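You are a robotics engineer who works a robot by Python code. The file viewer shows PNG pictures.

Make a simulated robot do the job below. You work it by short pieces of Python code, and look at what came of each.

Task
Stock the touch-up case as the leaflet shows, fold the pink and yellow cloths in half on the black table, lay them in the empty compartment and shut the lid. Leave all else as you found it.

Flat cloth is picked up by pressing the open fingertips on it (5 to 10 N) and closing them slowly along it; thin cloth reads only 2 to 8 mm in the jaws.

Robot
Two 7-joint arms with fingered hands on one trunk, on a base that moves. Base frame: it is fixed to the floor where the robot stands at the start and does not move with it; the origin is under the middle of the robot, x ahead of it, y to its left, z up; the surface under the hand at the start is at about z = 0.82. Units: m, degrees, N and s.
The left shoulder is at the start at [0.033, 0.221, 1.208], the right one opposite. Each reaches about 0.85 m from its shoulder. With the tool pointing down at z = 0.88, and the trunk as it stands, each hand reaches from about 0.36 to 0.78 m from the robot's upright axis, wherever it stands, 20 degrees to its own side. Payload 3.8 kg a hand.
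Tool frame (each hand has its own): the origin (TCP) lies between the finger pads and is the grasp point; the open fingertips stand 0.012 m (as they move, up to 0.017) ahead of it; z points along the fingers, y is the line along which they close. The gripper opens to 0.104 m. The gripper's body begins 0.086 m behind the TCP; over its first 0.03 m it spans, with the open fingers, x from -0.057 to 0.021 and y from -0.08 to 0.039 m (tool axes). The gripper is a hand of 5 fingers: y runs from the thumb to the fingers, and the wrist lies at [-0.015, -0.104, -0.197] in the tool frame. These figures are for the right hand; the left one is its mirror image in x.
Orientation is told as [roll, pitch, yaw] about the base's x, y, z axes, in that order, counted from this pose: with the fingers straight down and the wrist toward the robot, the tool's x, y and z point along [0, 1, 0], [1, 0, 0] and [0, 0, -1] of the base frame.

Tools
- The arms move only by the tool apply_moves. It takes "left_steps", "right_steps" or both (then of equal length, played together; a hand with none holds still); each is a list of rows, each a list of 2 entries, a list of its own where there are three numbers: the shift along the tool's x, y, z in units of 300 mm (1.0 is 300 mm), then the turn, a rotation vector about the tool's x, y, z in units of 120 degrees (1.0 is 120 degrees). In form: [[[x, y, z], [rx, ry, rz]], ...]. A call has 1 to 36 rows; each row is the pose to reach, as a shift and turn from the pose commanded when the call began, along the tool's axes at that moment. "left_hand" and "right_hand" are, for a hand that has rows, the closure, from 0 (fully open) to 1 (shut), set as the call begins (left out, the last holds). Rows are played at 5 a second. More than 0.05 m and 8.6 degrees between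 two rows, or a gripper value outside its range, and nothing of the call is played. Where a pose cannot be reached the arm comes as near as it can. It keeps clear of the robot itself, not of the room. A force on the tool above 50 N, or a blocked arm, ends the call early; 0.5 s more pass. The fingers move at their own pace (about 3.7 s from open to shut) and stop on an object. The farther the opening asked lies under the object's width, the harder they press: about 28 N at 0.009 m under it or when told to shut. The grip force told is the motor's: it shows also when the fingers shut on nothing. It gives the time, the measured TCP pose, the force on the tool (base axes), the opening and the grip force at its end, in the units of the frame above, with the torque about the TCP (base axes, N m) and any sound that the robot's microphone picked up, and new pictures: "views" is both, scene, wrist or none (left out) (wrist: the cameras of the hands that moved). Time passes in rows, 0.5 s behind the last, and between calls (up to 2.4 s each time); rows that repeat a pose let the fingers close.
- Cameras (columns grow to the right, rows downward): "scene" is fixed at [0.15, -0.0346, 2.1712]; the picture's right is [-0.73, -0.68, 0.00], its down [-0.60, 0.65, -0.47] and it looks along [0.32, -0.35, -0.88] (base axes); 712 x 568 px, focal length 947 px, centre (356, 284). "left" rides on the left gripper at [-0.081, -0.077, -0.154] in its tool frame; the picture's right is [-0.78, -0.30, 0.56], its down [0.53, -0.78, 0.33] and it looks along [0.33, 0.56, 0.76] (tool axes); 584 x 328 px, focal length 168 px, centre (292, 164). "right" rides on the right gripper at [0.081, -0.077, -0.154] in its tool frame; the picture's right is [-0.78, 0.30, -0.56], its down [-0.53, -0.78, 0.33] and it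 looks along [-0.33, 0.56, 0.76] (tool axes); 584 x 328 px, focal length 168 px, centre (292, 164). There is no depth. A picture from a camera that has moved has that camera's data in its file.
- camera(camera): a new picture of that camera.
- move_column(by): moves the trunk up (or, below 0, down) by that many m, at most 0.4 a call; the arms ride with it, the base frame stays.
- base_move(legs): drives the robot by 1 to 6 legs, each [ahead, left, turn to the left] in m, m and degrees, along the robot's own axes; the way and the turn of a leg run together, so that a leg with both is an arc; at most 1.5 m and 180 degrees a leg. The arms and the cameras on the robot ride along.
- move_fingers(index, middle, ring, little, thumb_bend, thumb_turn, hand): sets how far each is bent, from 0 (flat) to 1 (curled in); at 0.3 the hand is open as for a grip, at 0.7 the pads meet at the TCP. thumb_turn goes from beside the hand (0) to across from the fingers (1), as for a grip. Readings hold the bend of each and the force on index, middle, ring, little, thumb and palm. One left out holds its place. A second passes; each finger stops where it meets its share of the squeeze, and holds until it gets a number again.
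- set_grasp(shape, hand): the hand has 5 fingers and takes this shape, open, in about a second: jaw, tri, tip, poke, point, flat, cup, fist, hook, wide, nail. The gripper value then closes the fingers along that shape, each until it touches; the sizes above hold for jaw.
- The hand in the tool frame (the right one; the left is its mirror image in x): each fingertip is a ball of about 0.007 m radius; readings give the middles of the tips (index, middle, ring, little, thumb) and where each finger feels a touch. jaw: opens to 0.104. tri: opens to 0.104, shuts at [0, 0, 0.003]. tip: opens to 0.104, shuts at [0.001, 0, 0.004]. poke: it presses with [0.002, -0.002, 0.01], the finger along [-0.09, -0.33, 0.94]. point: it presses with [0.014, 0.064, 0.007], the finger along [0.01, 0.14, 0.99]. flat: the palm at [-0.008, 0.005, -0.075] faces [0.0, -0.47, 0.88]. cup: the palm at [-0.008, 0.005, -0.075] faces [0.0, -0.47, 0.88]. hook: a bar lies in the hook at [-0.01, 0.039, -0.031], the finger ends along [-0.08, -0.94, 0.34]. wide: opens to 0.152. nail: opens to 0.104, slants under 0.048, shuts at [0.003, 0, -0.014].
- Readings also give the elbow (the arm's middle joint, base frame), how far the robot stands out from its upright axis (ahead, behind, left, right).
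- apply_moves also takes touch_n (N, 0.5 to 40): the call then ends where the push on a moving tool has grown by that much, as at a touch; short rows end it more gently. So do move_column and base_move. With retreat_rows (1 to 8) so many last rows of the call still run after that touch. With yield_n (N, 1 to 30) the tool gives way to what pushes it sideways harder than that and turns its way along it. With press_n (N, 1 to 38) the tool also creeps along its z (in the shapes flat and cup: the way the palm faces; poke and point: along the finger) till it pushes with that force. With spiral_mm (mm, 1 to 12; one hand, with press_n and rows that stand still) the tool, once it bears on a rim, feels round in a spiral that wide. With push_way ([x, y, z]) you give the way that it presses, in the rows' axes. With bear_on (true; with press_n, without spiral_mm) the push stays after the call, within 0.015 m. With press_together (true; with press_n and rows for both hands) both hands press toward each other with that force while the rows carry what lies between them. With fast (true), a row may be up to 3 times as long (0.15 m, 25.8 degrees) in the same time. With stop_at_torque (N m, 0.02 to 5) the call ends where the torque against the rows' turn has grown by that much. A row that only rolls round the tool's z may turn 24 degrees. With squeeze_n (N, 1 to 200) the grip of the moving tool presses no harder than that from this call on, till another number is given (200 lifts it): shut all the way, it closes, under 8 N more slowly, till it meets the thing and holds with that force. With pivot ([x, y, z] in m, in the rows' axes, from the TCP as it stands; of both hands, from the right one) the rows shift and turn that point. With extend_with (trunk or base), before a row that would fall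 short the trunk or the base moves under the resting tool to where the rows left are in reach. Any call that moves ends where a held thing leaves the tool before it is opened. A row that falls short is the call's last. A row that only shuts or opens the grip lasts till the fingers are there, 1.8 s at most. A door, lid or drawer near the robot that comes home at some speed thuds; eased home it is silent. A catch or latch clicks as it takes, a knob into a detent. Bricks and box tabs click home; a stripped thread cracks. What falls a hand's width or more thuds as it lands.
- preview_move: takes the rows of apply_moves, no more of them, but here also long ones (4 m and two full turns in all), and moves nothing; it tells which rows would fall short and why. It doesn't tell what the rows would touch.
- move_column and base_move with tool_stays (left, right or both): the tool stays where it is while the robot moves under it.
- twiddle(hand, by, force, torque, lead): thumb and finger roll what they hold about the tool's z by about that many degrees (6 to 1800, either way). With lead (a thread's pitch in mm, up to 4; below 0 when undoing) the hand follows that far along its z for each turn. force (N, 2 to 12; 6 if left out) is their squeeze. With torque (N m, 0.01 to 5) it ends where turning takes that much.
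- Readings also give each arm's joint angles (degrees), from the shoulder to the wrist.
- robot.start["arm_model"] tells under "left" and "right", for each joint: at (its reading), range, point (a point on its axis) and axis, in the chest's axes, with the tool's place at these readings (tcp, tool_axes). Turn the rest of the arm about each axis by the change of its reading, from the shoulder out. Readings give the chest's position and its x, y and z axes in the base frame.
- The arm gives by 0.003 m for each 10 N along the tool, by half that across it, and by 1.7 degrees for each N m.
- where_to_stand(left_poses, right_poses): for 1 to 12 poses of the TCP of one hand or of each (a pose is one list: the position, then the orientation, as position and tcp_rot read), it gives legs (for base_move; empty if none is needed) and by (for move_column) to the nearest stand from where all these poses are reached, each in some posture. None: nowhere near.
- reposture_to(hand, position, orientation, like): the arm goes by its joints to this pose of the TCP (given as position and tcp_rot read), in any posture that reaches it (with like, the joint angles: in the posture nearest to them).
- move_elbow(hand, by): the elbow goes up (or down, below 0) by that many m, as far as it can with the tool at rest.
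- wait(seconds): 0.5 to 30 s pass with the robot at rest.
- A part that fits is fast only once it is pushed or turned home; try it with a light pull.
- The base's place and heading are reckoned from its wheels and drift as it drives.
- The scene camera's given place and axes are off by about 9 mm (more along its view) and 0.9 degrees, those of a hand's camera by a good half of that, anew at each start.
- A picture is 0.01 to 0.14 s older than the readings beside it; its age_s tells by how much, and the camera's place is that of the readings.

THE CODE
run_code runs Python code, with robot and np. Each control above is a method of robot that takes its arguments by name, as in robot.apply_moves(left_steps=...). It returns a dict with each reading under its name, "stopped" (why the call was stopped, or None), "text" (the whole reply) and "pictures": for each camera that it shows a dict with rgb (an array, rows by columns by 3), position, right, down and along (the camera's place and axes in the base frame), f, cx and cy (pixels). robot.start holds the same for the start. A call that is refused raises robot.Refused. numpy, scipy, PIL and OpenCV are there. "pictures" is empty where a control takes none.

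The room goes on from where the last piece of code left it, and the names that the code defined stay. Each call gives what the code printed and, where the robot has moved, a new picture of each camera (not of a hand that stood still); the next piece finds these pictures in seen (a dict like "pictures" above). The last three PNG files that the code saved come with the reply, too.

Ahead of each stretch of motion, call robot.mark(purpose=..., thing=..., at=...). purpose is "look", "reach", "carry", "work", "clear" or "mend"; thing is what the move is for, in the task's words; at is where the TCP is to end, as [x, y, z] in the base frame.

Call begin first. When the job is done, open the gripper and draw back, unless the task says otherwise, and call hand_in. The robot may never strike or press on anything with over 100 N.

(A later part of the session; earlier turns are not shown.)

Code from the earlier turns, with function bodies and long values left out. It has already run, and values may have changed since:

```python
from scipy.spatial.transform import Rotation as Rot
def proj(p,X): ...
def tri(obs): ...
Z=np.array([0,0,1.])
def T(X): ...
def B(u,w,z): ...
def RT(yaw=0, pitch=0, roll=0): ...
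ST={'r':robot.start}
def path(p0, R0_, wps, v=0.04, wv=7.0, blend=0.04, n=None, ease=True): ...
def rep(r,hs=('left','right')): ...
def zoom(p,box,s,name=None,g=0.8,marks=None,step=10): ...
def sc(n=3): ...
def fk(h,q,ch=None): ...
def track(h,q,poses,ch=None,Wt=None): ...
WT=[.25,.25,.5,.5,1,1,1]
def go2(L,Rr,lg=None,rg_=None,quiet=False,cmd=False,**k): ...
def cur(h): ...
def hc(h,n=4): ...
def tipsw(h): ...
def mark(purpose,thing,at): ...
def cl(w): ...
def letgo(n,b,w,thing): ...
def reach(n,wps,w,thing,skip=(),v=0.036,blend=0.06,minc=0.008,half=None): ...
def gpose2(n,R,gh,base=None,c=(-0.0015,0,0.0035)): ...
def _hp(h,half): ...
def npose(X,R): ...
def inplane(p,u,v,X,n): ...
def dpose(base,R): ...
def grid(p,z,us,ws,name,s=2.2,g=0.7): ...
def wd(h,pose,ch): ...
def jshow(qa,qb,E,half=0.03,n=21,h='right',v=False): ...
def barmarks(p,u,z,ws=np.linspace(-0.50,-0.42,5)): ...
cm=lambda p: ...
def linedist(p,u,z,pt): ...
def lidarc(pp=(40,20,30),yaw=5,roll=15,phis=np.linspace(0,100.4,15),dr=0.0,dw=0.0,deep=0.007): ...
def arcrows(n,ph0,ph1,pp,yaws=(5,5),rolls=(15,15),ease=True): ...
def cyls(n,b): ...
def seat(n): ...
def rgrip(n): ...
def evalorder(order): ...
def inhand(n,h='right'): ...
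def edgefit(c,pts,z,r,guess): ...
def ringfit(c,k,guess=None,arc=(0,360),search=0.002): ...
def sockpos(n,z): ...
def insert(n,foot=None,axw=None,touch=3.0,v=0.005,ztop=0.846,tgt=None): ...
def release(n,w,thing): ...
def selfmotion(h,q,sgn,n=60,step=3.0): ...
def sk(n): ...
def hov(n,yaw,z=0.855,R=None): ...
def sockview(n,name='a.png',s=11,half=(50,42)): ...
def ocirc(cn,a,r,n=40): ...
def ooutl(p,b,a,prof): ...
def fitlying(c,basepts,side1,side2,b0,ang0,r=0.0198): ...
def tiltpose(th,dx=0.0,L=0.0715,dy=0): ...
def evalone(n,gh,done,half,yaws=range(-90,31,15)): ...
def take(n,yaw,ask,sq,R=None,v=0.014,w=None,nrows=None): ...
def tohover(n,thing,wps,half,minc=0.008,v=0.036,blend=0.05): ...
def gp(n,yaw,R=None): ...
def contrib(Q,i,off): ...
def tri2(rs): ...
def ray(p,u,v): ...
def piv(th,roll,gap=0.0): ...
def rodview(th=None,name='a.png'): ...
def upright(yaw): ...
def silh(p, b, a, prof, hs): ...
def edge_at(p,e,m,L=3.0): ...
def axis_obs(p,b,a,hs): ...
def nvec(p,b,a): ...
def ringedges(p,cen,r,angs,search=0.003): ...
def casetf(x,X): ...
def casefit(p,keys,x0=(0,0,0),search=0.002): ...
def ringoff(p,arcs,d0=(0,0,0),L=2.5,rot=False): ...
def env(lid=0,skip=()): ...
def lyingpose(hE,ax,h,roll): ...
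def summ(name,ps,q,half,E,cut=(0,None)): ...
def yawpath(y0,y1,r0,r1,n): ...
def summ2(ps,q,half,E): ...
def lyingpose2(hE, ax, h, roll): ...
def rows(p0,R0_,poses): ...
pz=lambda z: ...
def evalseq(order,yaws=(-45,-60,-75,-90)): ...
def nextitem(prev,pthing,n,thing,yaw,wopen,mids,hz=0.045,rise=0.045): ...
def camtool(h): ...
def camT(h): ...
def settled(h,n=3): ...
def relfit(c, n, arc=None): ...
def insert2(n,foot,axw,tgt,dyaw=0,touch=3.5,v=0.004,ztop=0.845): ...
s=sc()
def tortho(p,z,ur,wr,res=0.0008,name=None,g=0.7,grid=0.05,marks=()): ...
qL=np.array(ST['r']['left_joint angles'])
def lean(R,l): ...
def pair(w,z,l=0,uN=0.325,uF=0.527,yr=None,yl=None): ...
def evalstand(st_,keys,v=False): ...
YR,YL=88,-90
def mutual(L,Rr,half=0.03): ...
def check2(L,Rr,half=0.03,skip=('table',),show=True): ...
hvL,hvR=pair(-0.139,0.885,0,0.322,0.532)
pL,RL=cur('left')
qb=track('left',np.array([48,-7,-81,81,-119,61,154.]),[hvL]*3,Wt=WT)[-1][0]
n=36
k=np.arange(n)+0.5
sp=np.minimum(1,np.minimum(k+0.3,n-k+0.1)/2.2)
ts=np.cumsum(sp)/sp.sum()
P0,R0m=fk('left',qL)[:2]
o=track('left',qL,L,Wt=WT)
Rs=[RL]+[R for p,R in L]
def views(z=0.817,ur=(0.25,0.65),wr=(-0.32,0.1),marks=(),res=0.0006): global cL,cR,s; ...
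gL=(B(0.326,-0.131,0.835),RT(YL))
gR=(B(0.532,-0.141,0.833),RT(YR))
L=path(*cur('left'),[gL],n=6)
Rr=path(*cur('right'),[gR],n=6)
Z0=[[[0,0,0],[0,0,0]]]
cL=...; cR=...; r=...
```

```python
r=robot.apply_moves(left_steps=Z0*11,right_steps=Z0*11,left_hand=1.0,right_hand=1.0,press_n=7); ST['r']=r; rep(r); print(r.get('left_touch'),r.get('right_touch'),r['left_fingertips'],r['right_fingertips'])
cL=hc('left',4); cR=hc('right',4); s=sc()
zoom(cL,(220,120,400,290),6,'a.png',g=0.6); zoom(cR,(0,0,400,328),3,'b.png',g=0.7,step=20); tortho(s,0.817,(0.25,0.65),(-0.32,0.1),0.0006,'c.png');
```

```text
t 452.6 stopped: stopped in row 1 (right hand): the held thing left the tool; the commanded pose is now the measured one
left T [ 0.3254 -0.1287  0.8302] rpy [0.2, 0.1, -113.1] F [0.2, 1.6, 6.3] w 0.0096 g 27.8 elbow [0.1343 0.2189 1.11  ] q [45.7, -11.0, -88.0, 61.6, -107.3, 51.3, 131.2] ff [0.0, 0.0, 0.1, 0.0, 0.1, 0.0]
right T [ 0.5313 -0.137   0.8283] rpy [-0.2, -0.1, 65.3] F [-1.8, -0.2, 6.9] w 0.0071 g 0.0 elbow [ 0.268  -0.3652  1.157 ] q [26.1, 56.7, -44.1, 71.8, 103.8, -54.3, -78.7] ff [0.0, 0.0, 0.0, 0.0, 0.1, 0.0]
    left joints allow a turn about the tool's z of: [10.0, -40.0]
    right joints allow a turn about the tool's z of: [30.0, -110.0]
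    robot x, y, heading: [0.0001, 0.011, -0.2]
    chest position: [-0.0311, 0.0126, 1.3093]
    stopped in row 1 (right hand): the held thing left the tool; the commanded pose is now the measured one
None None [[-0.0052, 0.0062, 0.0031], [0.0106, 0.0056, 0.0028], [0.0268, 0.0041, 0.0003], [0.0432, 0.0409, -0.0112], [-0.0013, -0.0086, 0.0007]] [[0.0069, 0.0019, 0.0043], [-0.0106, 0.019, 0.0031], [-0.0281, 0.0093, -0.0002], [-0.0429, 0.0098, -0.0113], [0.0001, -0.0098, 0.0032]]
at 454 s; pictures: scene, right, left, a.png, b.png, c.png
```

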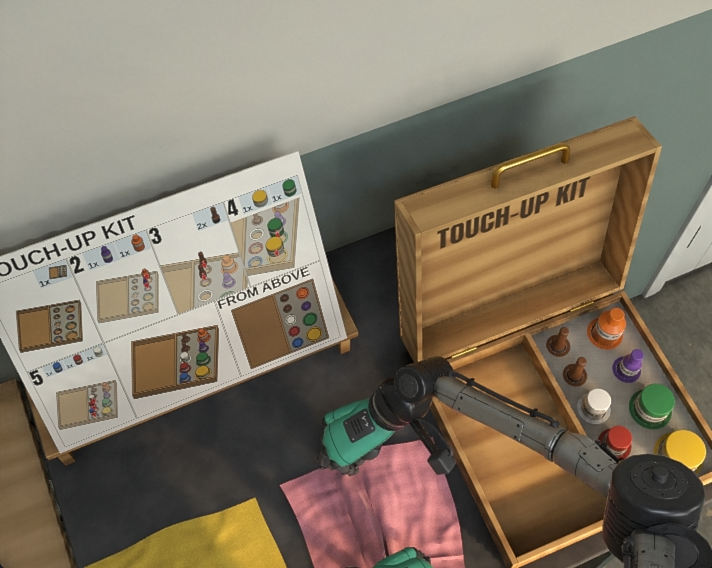

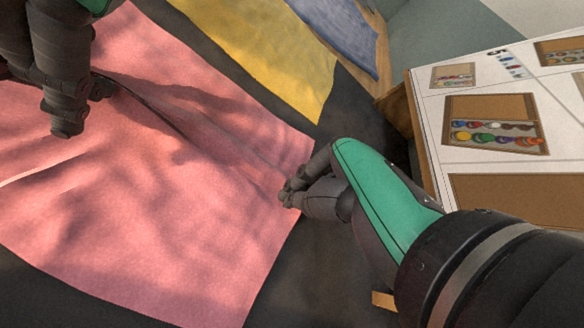

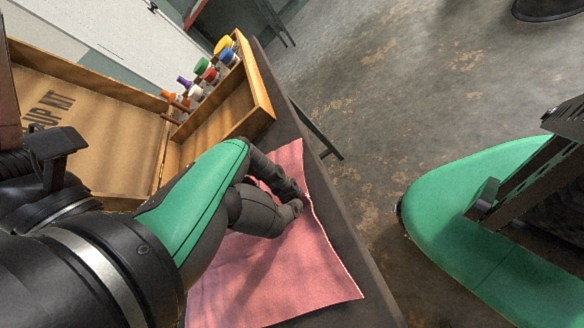

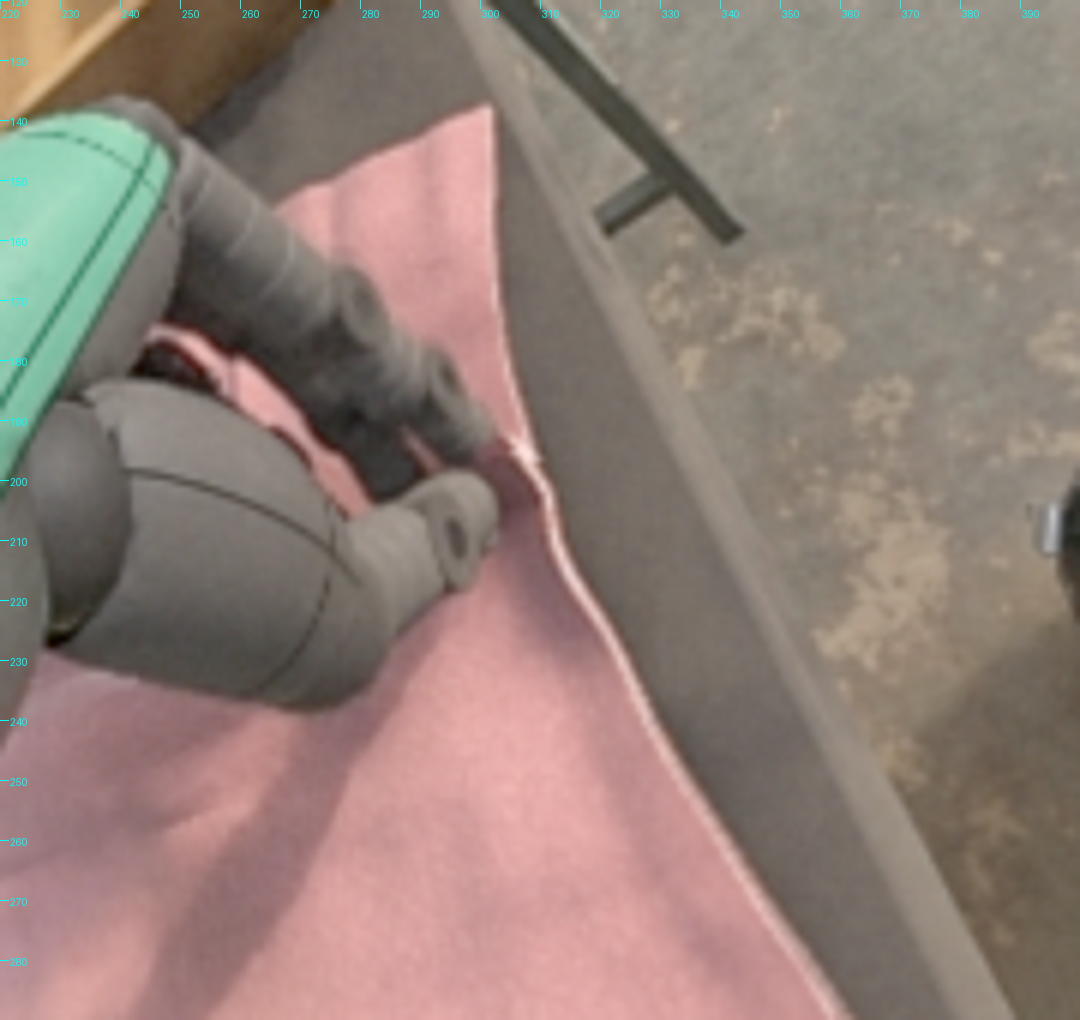

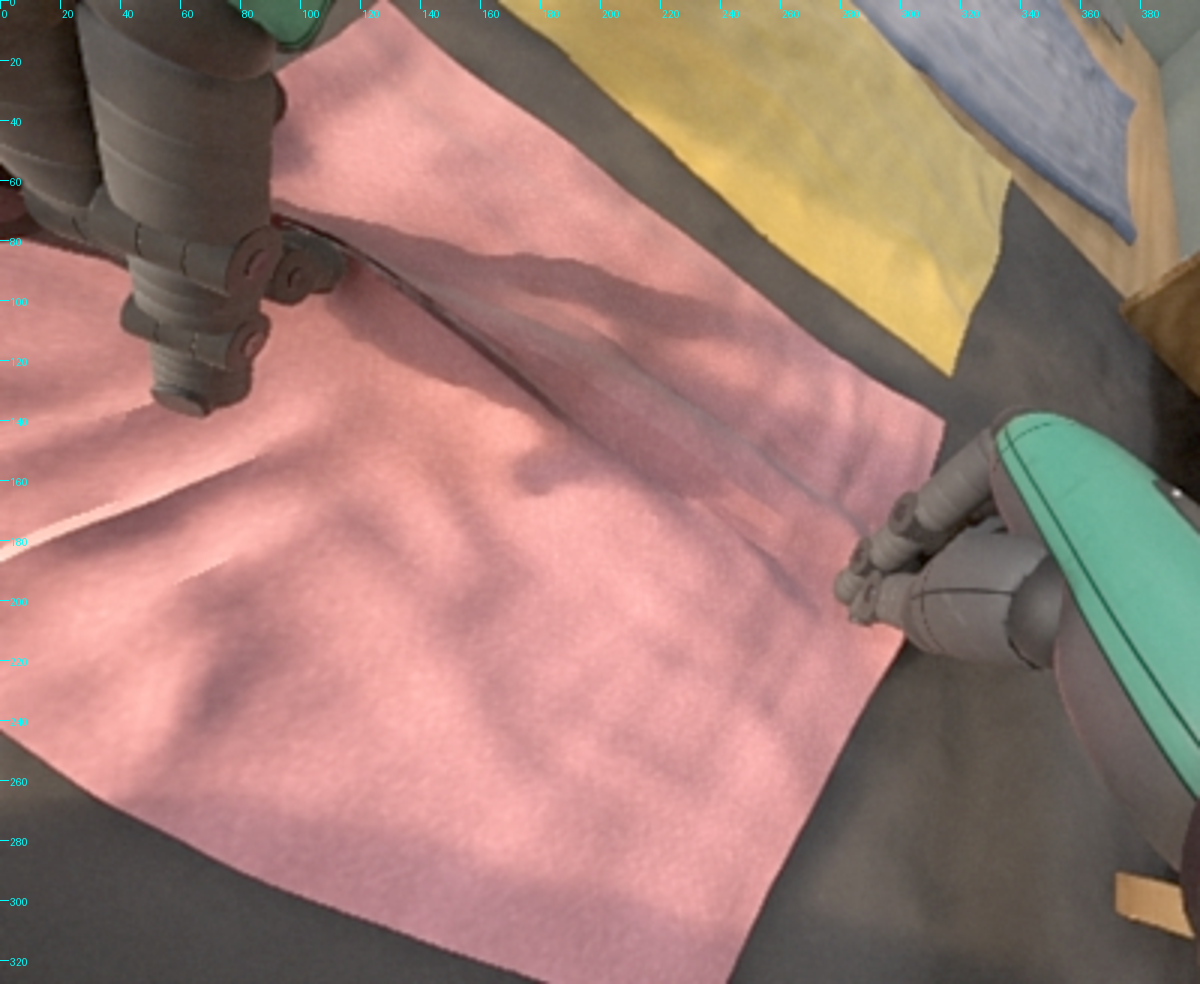

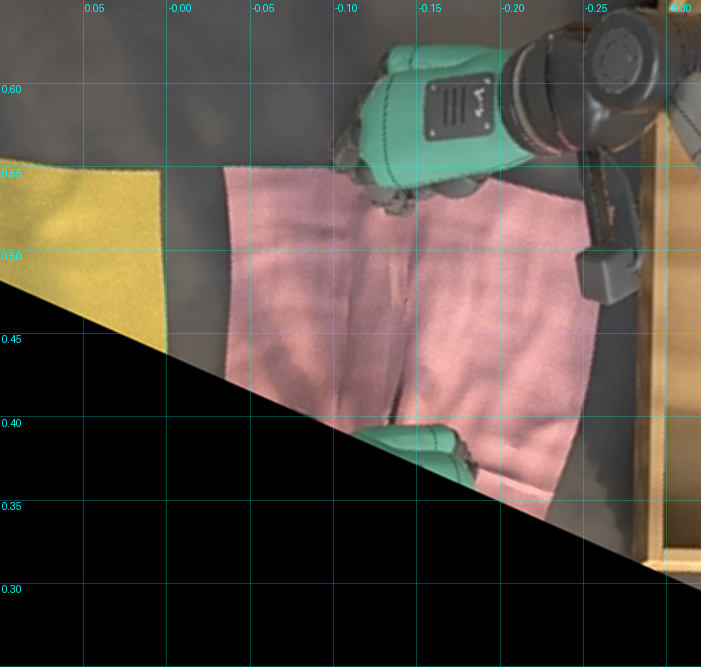

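```python
print(r['text'])
cL=hc('left',10); cR=hc('right',10)
zoom(cR,(245,160,335,235),13,'a.png',g=0.6,marks=list(proj(cR,tipsw('right'))))
zoom(cL,(250,160,335,235),13,'b.png',g=0.6,marks=list(proj(cL,tipsw('left'))))
tortho(cR,0.817,(0.25,0.65),(-0.32,0.1),0.0006,'c.png');
```

```text
clock: 452.6
left_position: [0.2493, -0.2456, 0.8302]
left_tcp_rot: [0.2, 0.1, -113.1]
left_contact_force: [0.2, 1.6, 6.3]
left_ft_torque: [-0.06, 0.04, 0.02]
left_width: 0.0096
left_gripper_force: 27.8
left_shape: jaw
left_bend: [0.7, 0.71, 0.71, 0.45, 0.64, 1.0]
left_finger forces: [0.0, 0.0, 0.1, 0.0, 0.1, 0.0]
left_fingertips: [[-0.0052, 0.0062, 0.0031], [0.0106, 0.0056, 0.0028], [0.0268, 0.0041, 0.0003], [0.0432, 0.0409, -0.0112], [-0.0013, -0.0086, 0.0007]]
left_joint angles: [45.7, -11.0, -88.0, 61.6, -107.3, 51.3, 131.2]
left_elbow: [0.2091, 0.149, 1.11]
right_position: [0.4355, -0.3337, 0.8283]
right_tcp_rot: [-0.2, -0.1, 65.3]
right_contact_force: [-1.8, -0.2, 6.9]
right_ft_torque: [0.1, 0.01, 0.06]
right_width: 0.0071
right_gripper_force: 0.0
right_shape: jaw
right_bend: [0.71, 0.61, 0.69, 0.69, 0.68, 1.0]
right_finger forces: [0.0, 0.0, 0.0, 0.0, 0.1, 0.0]
right_fingertips: [[0.0069, 0.0019, 0.0043], [-0.0106, 0.019, 0.0031], [-0.0281, 0.0093, -0.0002], [-0.0429, 0.0098, -0.0113], [0.0001, -0.0098, 0.0032]]
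right_joint angles: [26.1, 56.7, -44.1, 71.8, 103.8, -54.3, -78.7]
right_elbow: [0.104, -0.4409, 1.157]
left joints allow a turn about the tool's z of: [10.0, -40.0]
right joints allow a turn about the tool's z of: [30.0, -110.0]
trunk travel left (down, up): [-0.38, 0.077]
robot x, y, heading: [0.0001, 0.011, -0.2]
stands out: [0.51, 0.32, 0.29, 0.52]
chest position: [-0.0311, 0.0126, 1.3093]
chest axes: [[0.9999, -0.0013, -0.016], [0.0013, 1.0, -0.0002], [0.016, 0.0002, 0.9999]]
stopped in row 1 (right hand): the held thing left the tool; the commanded pose is now the measured one
at 454 s; pictures: a.png, b.png, c.png
```

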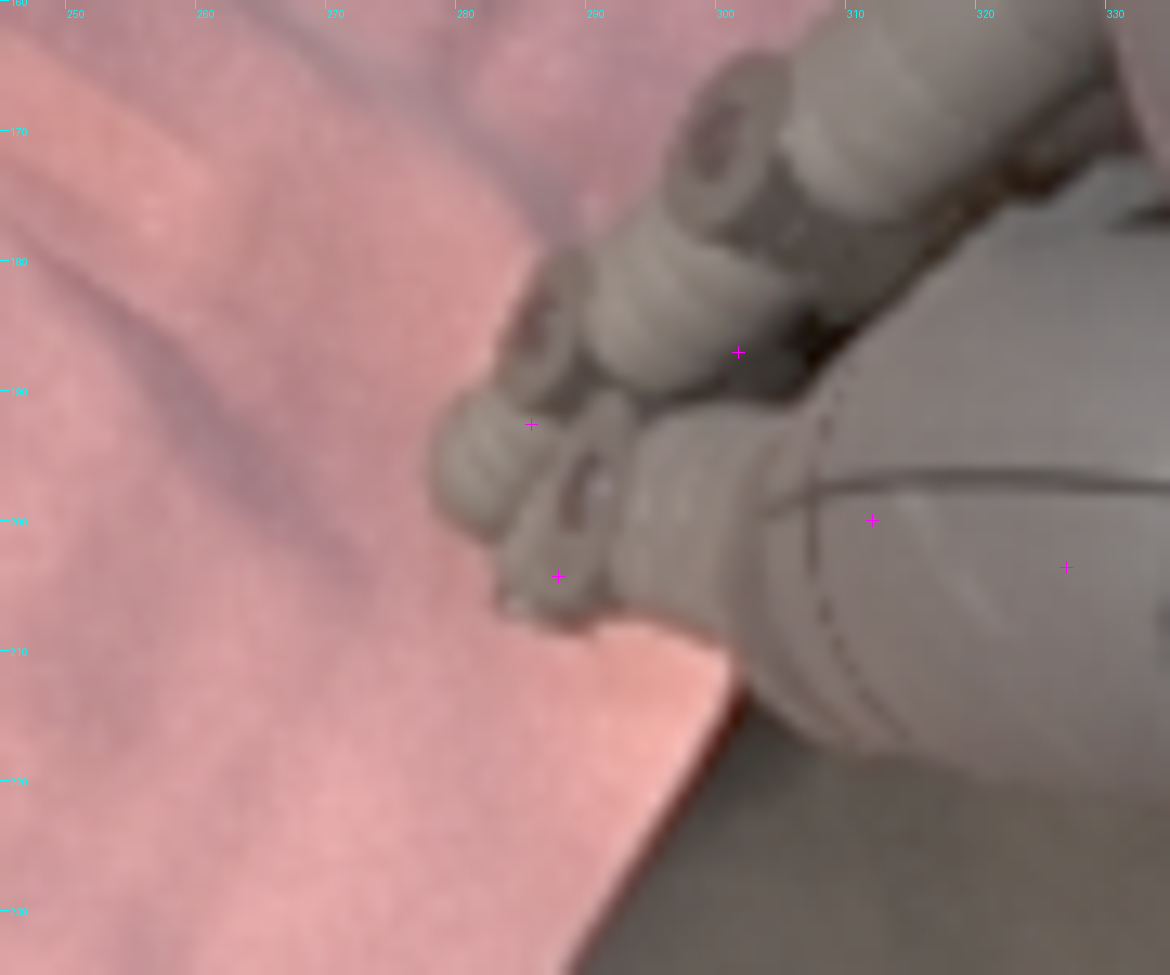

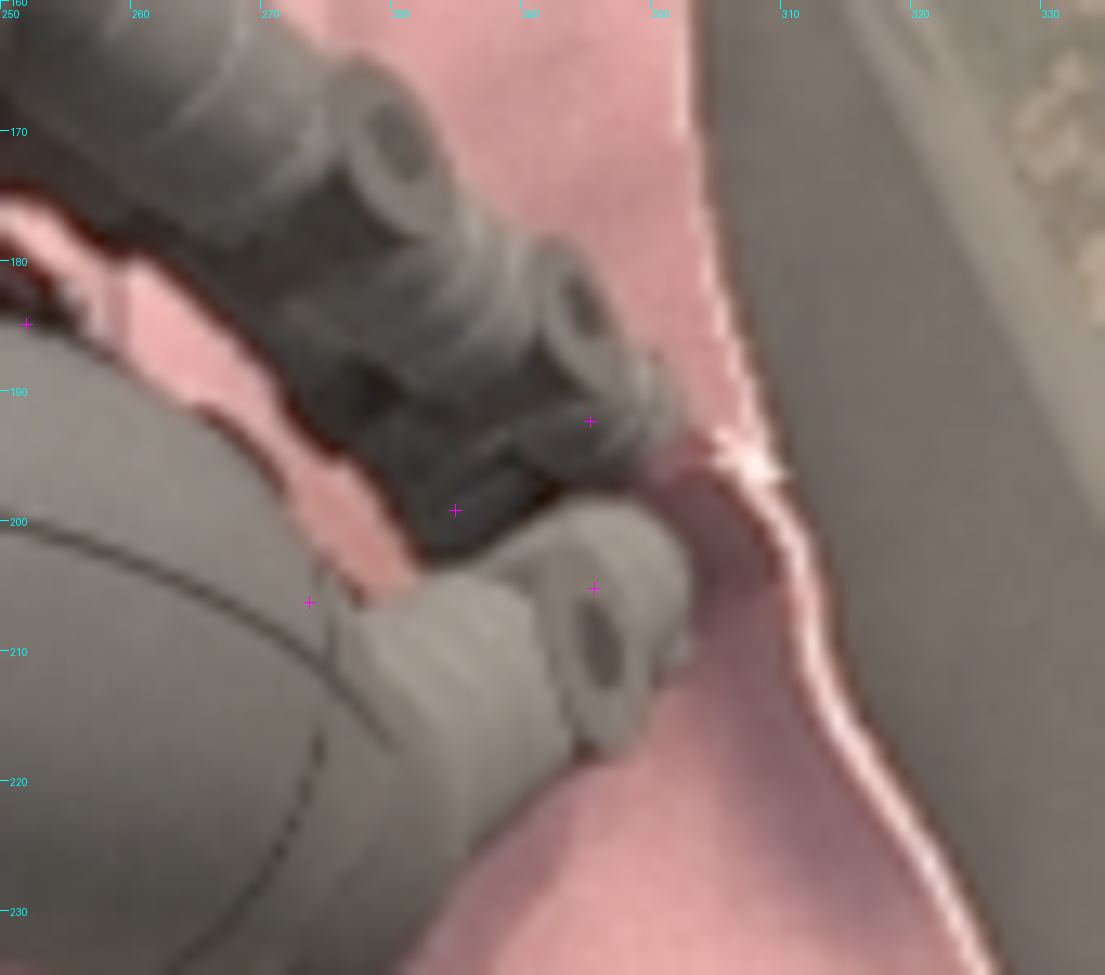

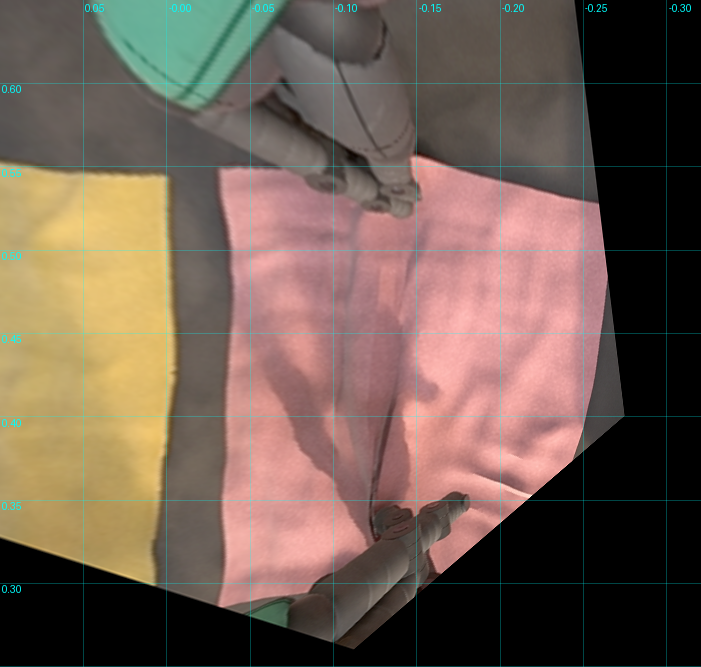

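```python
r=robot.apply_moves(right_steps=Z0*2,right_hand=1.0); ST['r']=r; rep(r,('right',)); print(r['right_fingertips'],r['right_bend'])
if not r['stopped']:
    (pL,RL),(pR,RR)=cur('left'),cur('right')
    r=go2(path(pL,RL,[(pL+Z*0.03,RL)],n=4),path(pR,RR,[(pR+Z*0.03,RR)],n=4)); print(r['left_fingertips'],r['right_fingertips'])
cL=hc('left',4); cR=hc('right',4); s=sc()
zoom(cL,(200,110,400,290),5.5,'a.png',g=0.6); zoom(cR,(0,0,400,328),3,'b.png',g=0.7,step=20); zoom(s,(240,380,500,568),4.5,'c.png',g=0.7,step=20);
```

```text
t 454.4 stopped: None
right T [ 0.5311 -0.1379  0.8279] rpy [-0.3, 0.0, 65.3] F [-2.8, -2.5, 5.9] w 0.0 g 28.0 elbow [ 0.2687 -0.3661  1.1578] q [26.0, 56.8, -44.2, 71.9, 103.7, -54.3, -78.7] ff [0.0, 0.1, 0.0, 0.1, 0.0, 0.1]
    right joints allow a turn about the tool's z of: [30.0, -110.0]
    robot x, y, heading: [0.0002, 0.0111, -0.2]
    chest position: [-0.0313, 0.0129, 1.3093]
[[0.0066, 0.0003, 0.0028], [-0.0115, 0.0105, 0.0029], [-0.0277, -0.0004, -0.0004], [-0.0425, 0.0026, -0.0125], [-0.0031, -0.0021, 0.0029]] [0.71, 0.69, 0.72, 0.72, 0.7, 1.0]
t 455.7 stopped: None
left T [ 0.3266 -0.1274  0.8574] rpy [0.2, 0.2, -113.1] F [0.8, 0.4, -0.1] w 0.0 g 28.3 elbow [0.1403 0.2301 1.1171] q [48.0, -9.3, -87.3, 67.3, -108.1, 53.7, 135.7] ff [0.1, 0.0, 0.0, 0.0, 0.0, 0.1]
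right T [ 0.5322 -0.1369  0.8564] rpy [-0.1, -0.1, 65.4] F [-0.6, -0.1, 0.1] w 0.0 g 28.1 elbow [ 0.2668 -0.3778  1.1711] q [26.1, 60.2, -43.1, 77.0, 103.7, -55.4, -74.9] ff [0.1, 0.1, 0.0, 0.1, 0.0, 0.0]
    left joints allow a turn about the tool's z of: [20.0, -40.0]
    right joints allow a turn about the tool's z of: [30.0, -110.0]
    robot x, y, heading: [0.0002, 0.0111, -0.2]
    chest position: [-0.0294, 0.0122, 1.3095]
[[-0.0069, 0.005, 0.0039], [0.0112, 0.0028, 0.0042], [0.0265, -0.0003, -0.0004], [0.0436, 0.0397, -0.0118], [-0.0008, -0.0087, 0.0013]] [[0.0066, 0.0003, 0.0028], [-0.0113, 0.011, 0.0039], [-0.0277, -0.0004, -0.0004], [-0.0425, 0.0026, -0.0125], [-0.0027, -0.001, 0.004]]
at 456 s; pictures: scene, right, left, a.png, b.png, c.png
```

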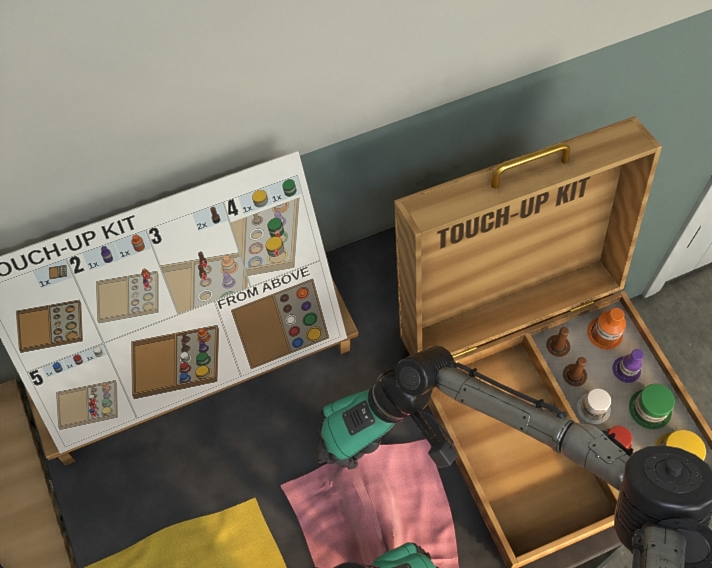

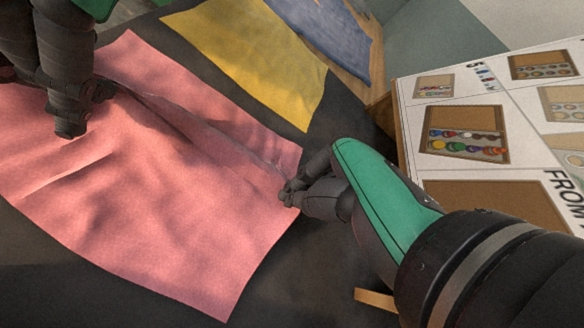

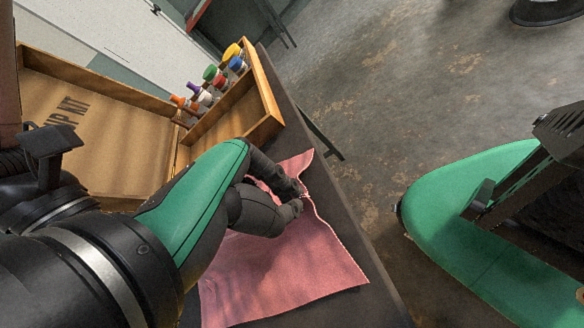

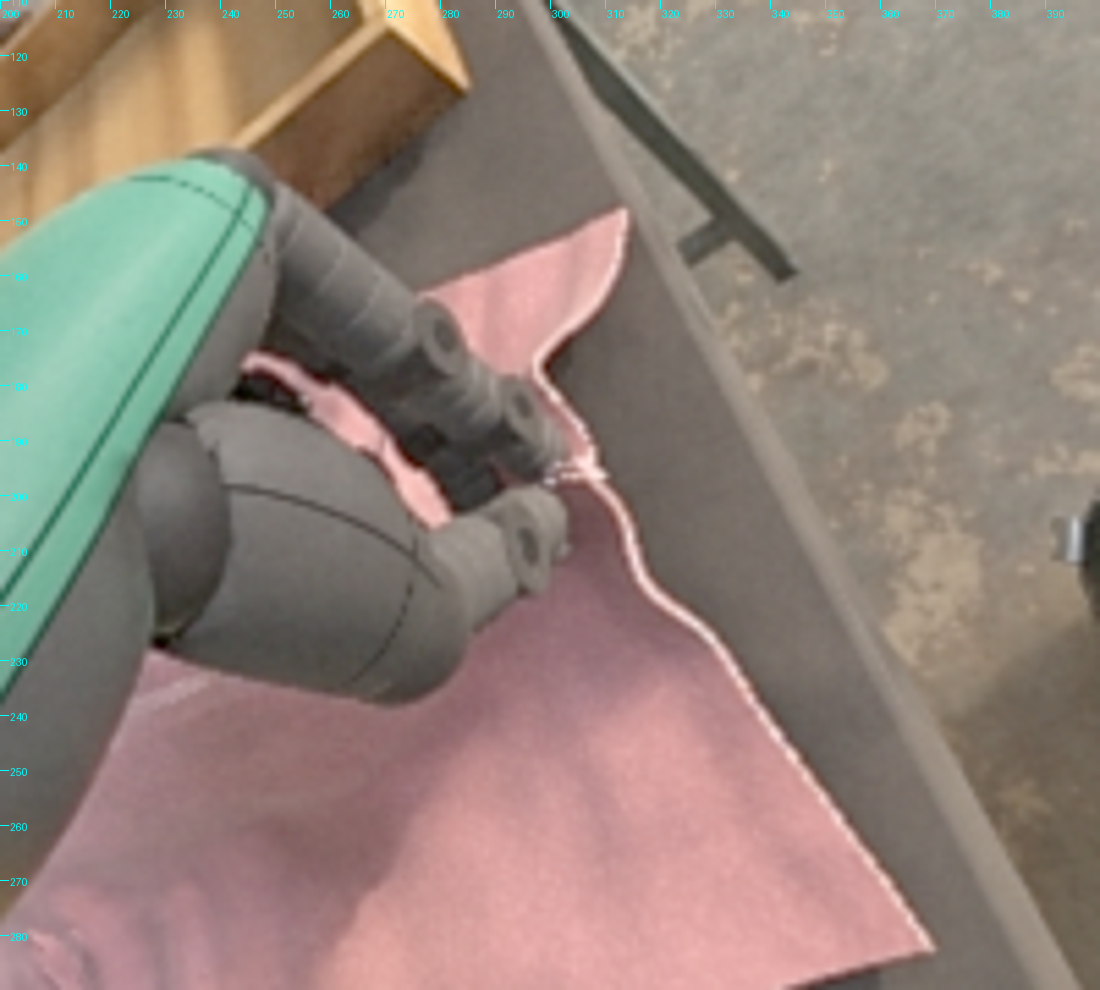

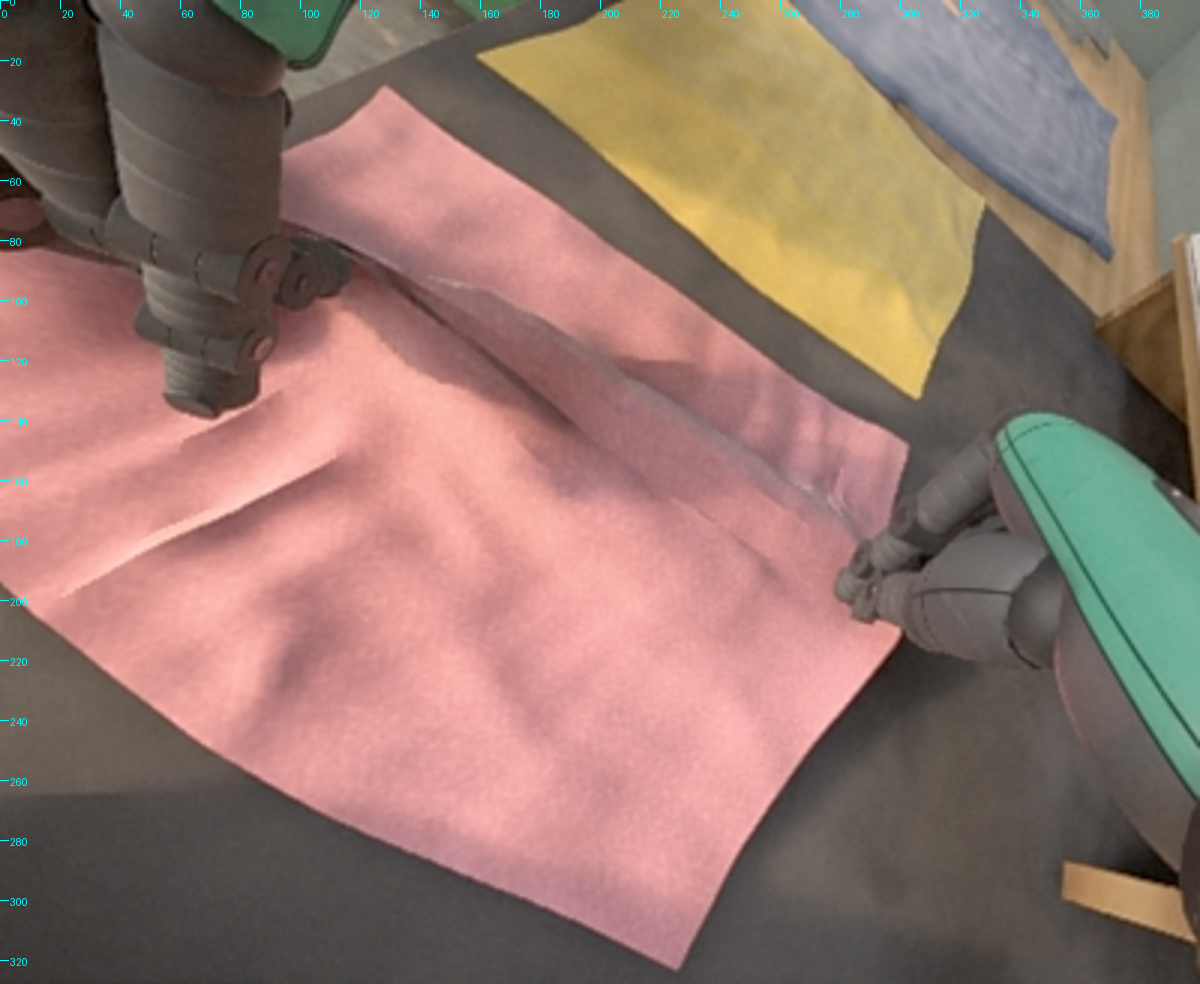

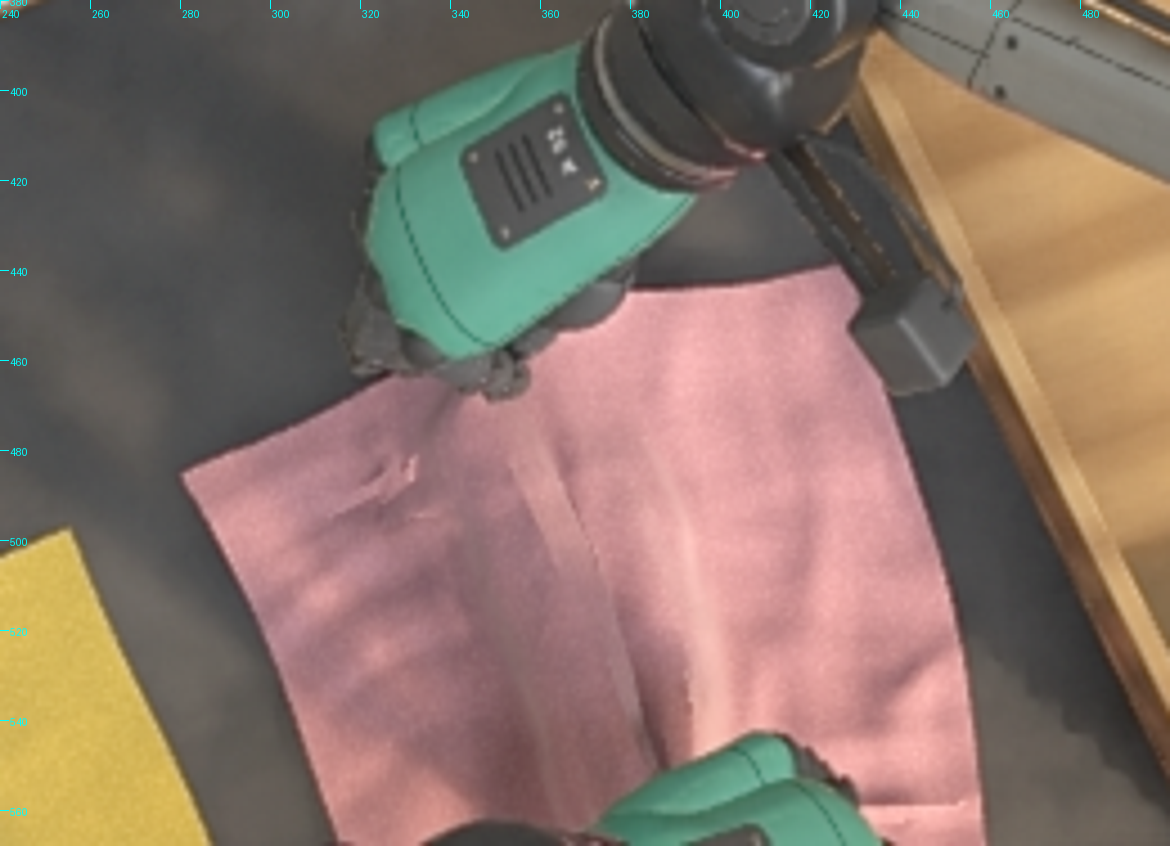

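```python
def both(wps,n=None,v=0.022,blend=0.03,ease=True,go=True,half=0.008,hold=0,skip=('table',),**k):
    # wps: list of (left pose,right pose)
    (pL,RL),(pR,RR)=cur('left'),cur('right')
    if n is None: n=max(len(path(pL,RL,[w[0] for w in wps],v=v,blend=blend,ease=ease)),len(path(pR,RR,[w[1] for w in wps],v=v,blend=blend,ease=ease)))
    L=path(pL,RL,[w[0] for w in wps],v=v,blend=blend,n=n,ease=ease); Rr=path(pR,RR,[w[1] for w in wps],v=v,blend=blend,n=n,ease=ease)
    L+=[L[-1]]*hold; Rr+=[Rr[-1]]*hold
    ok,m=check2(L,Rr,half,skip)
    if not go: return ok,m
    if not ok or m<0.002: print('NOT MOVED'); return None
    return go2(L,Rr,**k)
def cp(w,z,l=0,uN=None,uF=None,dw=None):
    # crease pose; dw: how far left of the far pinch the near one is
    uN=UN if uN is None else uN; uF=UF if uF is None else uF; dw=DW if dw is None else dw
    return (B(uN,w+dw/2,z+0.001),lean(RT(YL),l)),(B(uF,w-dw/2,z),lean(RT(YR),l))
UN,UF,DW=0.326,0.534,0.008
mark('work','pink cloth',cp(-0.19,0.965)[1][0])
r=both([cp(-0.137,0.945,0),cp(-0.19,0.965,5)],v=0.02,blend=0.03)
def shots():
    global cL,cR,s
    cL=hc('left',3); cR=hc('right',3); s=sc()
    zoom(cL,(100,60,460,328),3,'a.png',g=0.65,step=20); zoom(cR,(0,0,420,328),2.8,'b.png',g=0.7,step=20)
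shots(); zoom(s,(240,350,530,568),4,'c.png',g=0.7,step=20);
```

```text
left 10 [('cL', (0.112, 0, 3)), ('cF', (0.113, 0, 3)), ('floor', (0.13, 0, 3))] q [  53.  -14.  -81.   74. -108.   59.  145.] marg 9.0 err 0.0003
right 10 [('lidL', (0.059, 0, 44)), ('lidF', (0.071, 8, 44)), ('leaflet', (0.093, 0, 38))] q [ 26.  75. -36.  89. 106. -64. -66.] marg 51.0 err 0.0002
['every row is in reach'] mutual (0.101, 8) step 1.6 deg 0.018 m
t 458.3 stopped: None
left T [ 0.3254 -0.1823  0.967 ] rpy [0.1, -4.9, -113.0] F [0.2, 0.6, -0.1] w 0.0 g 27.9 elbow [0.1749 0.223  1.1659] q [59.7, -13.4, -87.8, 74.6, -100.7, 53.7, 147.3] ff [0.0, 0.1, 0.0, 0.0, 0.1, 0.0]
right T [ 0.5336 -0.191   0.9642] rpy [0.0, 5.0, 64.8] F [0.1, -0.3, -0.1] w 0.0 g 25.7 elbow [ 0.2556 -0.4205  1.2379] q [27.6, 75.4, -38.3, 89.2, 106.5, -63.5, -66.3] ff [0.0, 0.0, 0.0, 0.1, 0.1, 0.0]
    left joints allow a turn about the tool's z of: [20.0, -10.0]
    right joints allow a turn about the tool's z of: [210.0, -120.0]
    robot x, y, heading: [0.0002, 0.0111, -0.2]
    chest position: [-0.0295, 0.0123, 1.3097]
at 459 s; pictures: scene, right, left, a.png, b.png, c.png
```

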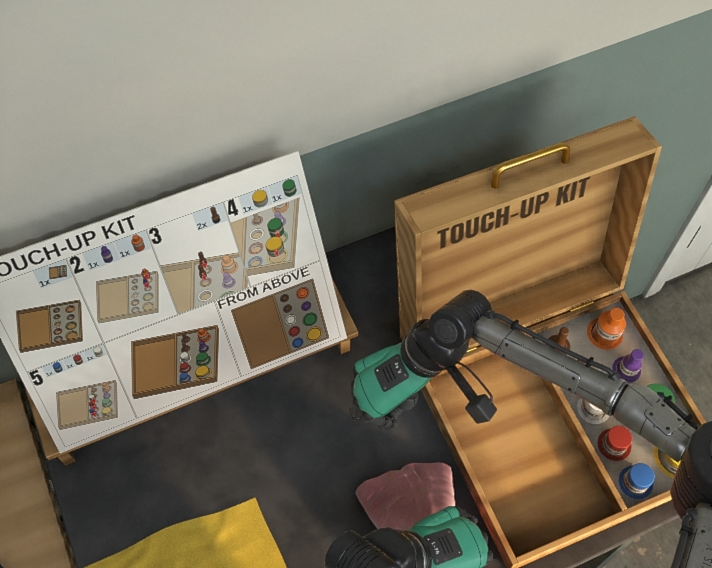

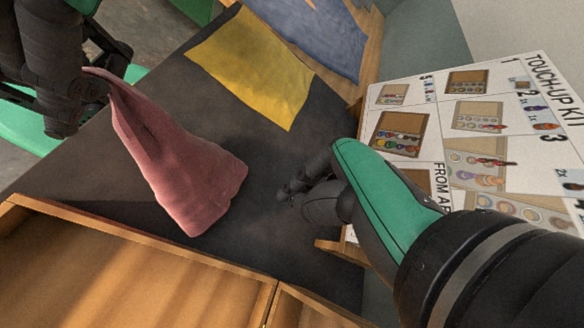

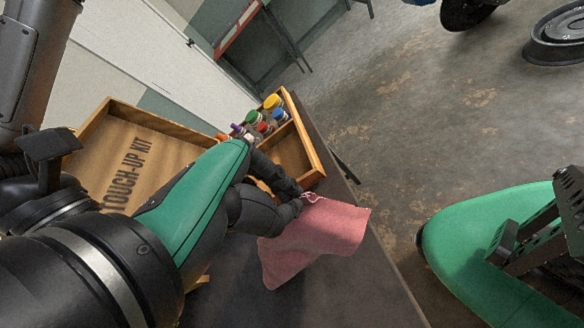

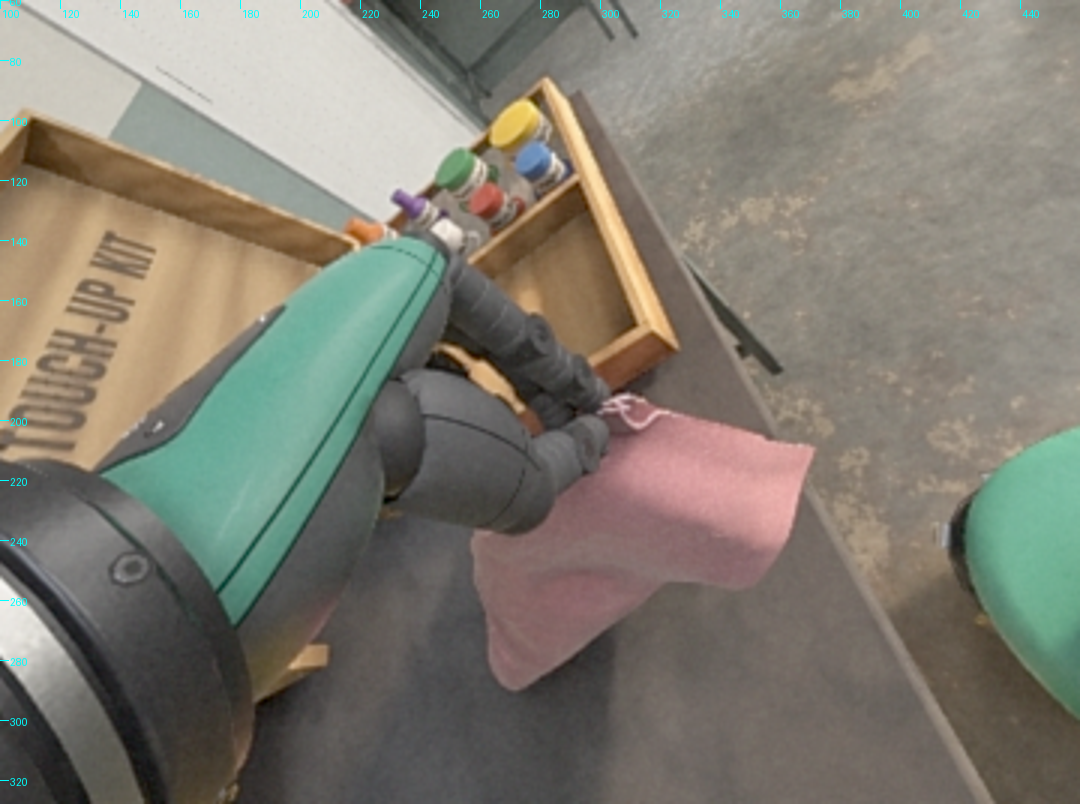

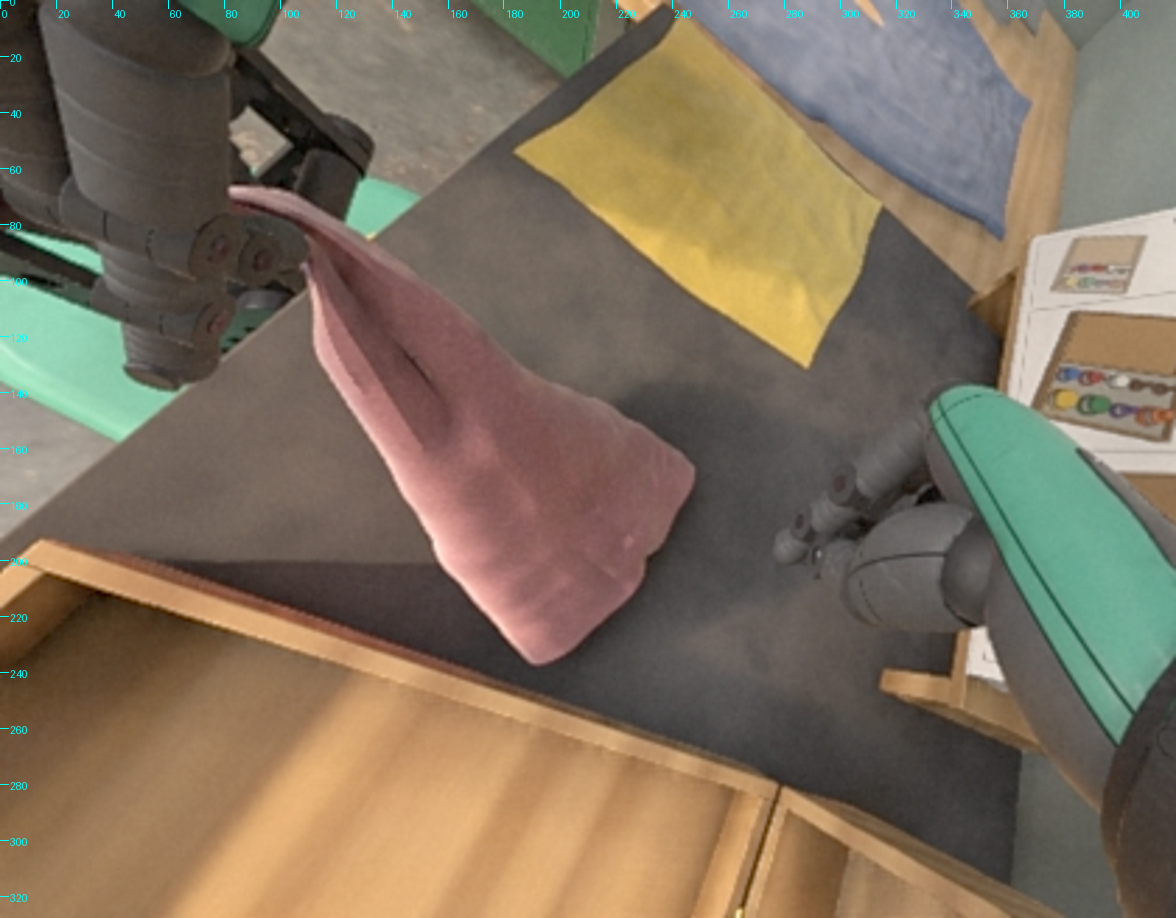

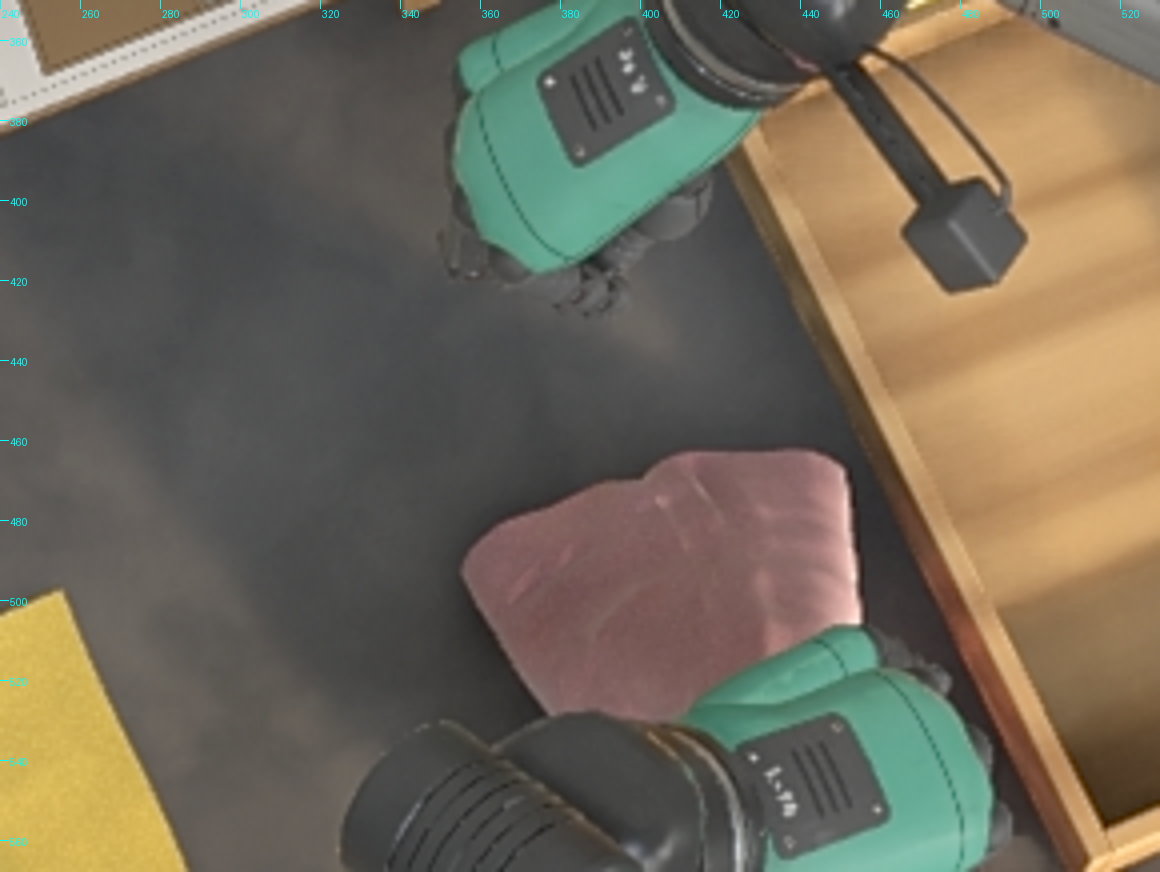

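```python
cR=hc('right',8); s=sc(8); cL=hc('left',6)
print([ (T(x),e) for x,e in (tri([(s,400.5,469.5),(cR,230,203)]),tri([(s,355.5,492),(cR,248,169)]),tri([(s,447,464),(cR,192,237)]))])
zoom(cR,(130,120,270,250),8,'a.png',g=0.6); zoom(s,(345,450,470,540),9,'b.png',g=0.6); tortho(s,0.819,(0.3,0.62),(-0.32,0.0),0.0004,'c.png');
```

```text
[(array([ 0.5002, -0.2042,  0.8148]), [array([0.4, 0.6]), array([0.5, 0.1])]), (array([ 0.4998, -0.1309,  0.8097]), [array([-0.4, -0.7]), array([-0.6, -0.1])]), (array([ 0.4731, -0.2678,  0.8363]), [array([2.6, 1.1]), array([ 3.1, -1.3])])]
at 459 s; pictures: a.png, b.png, c.png
```

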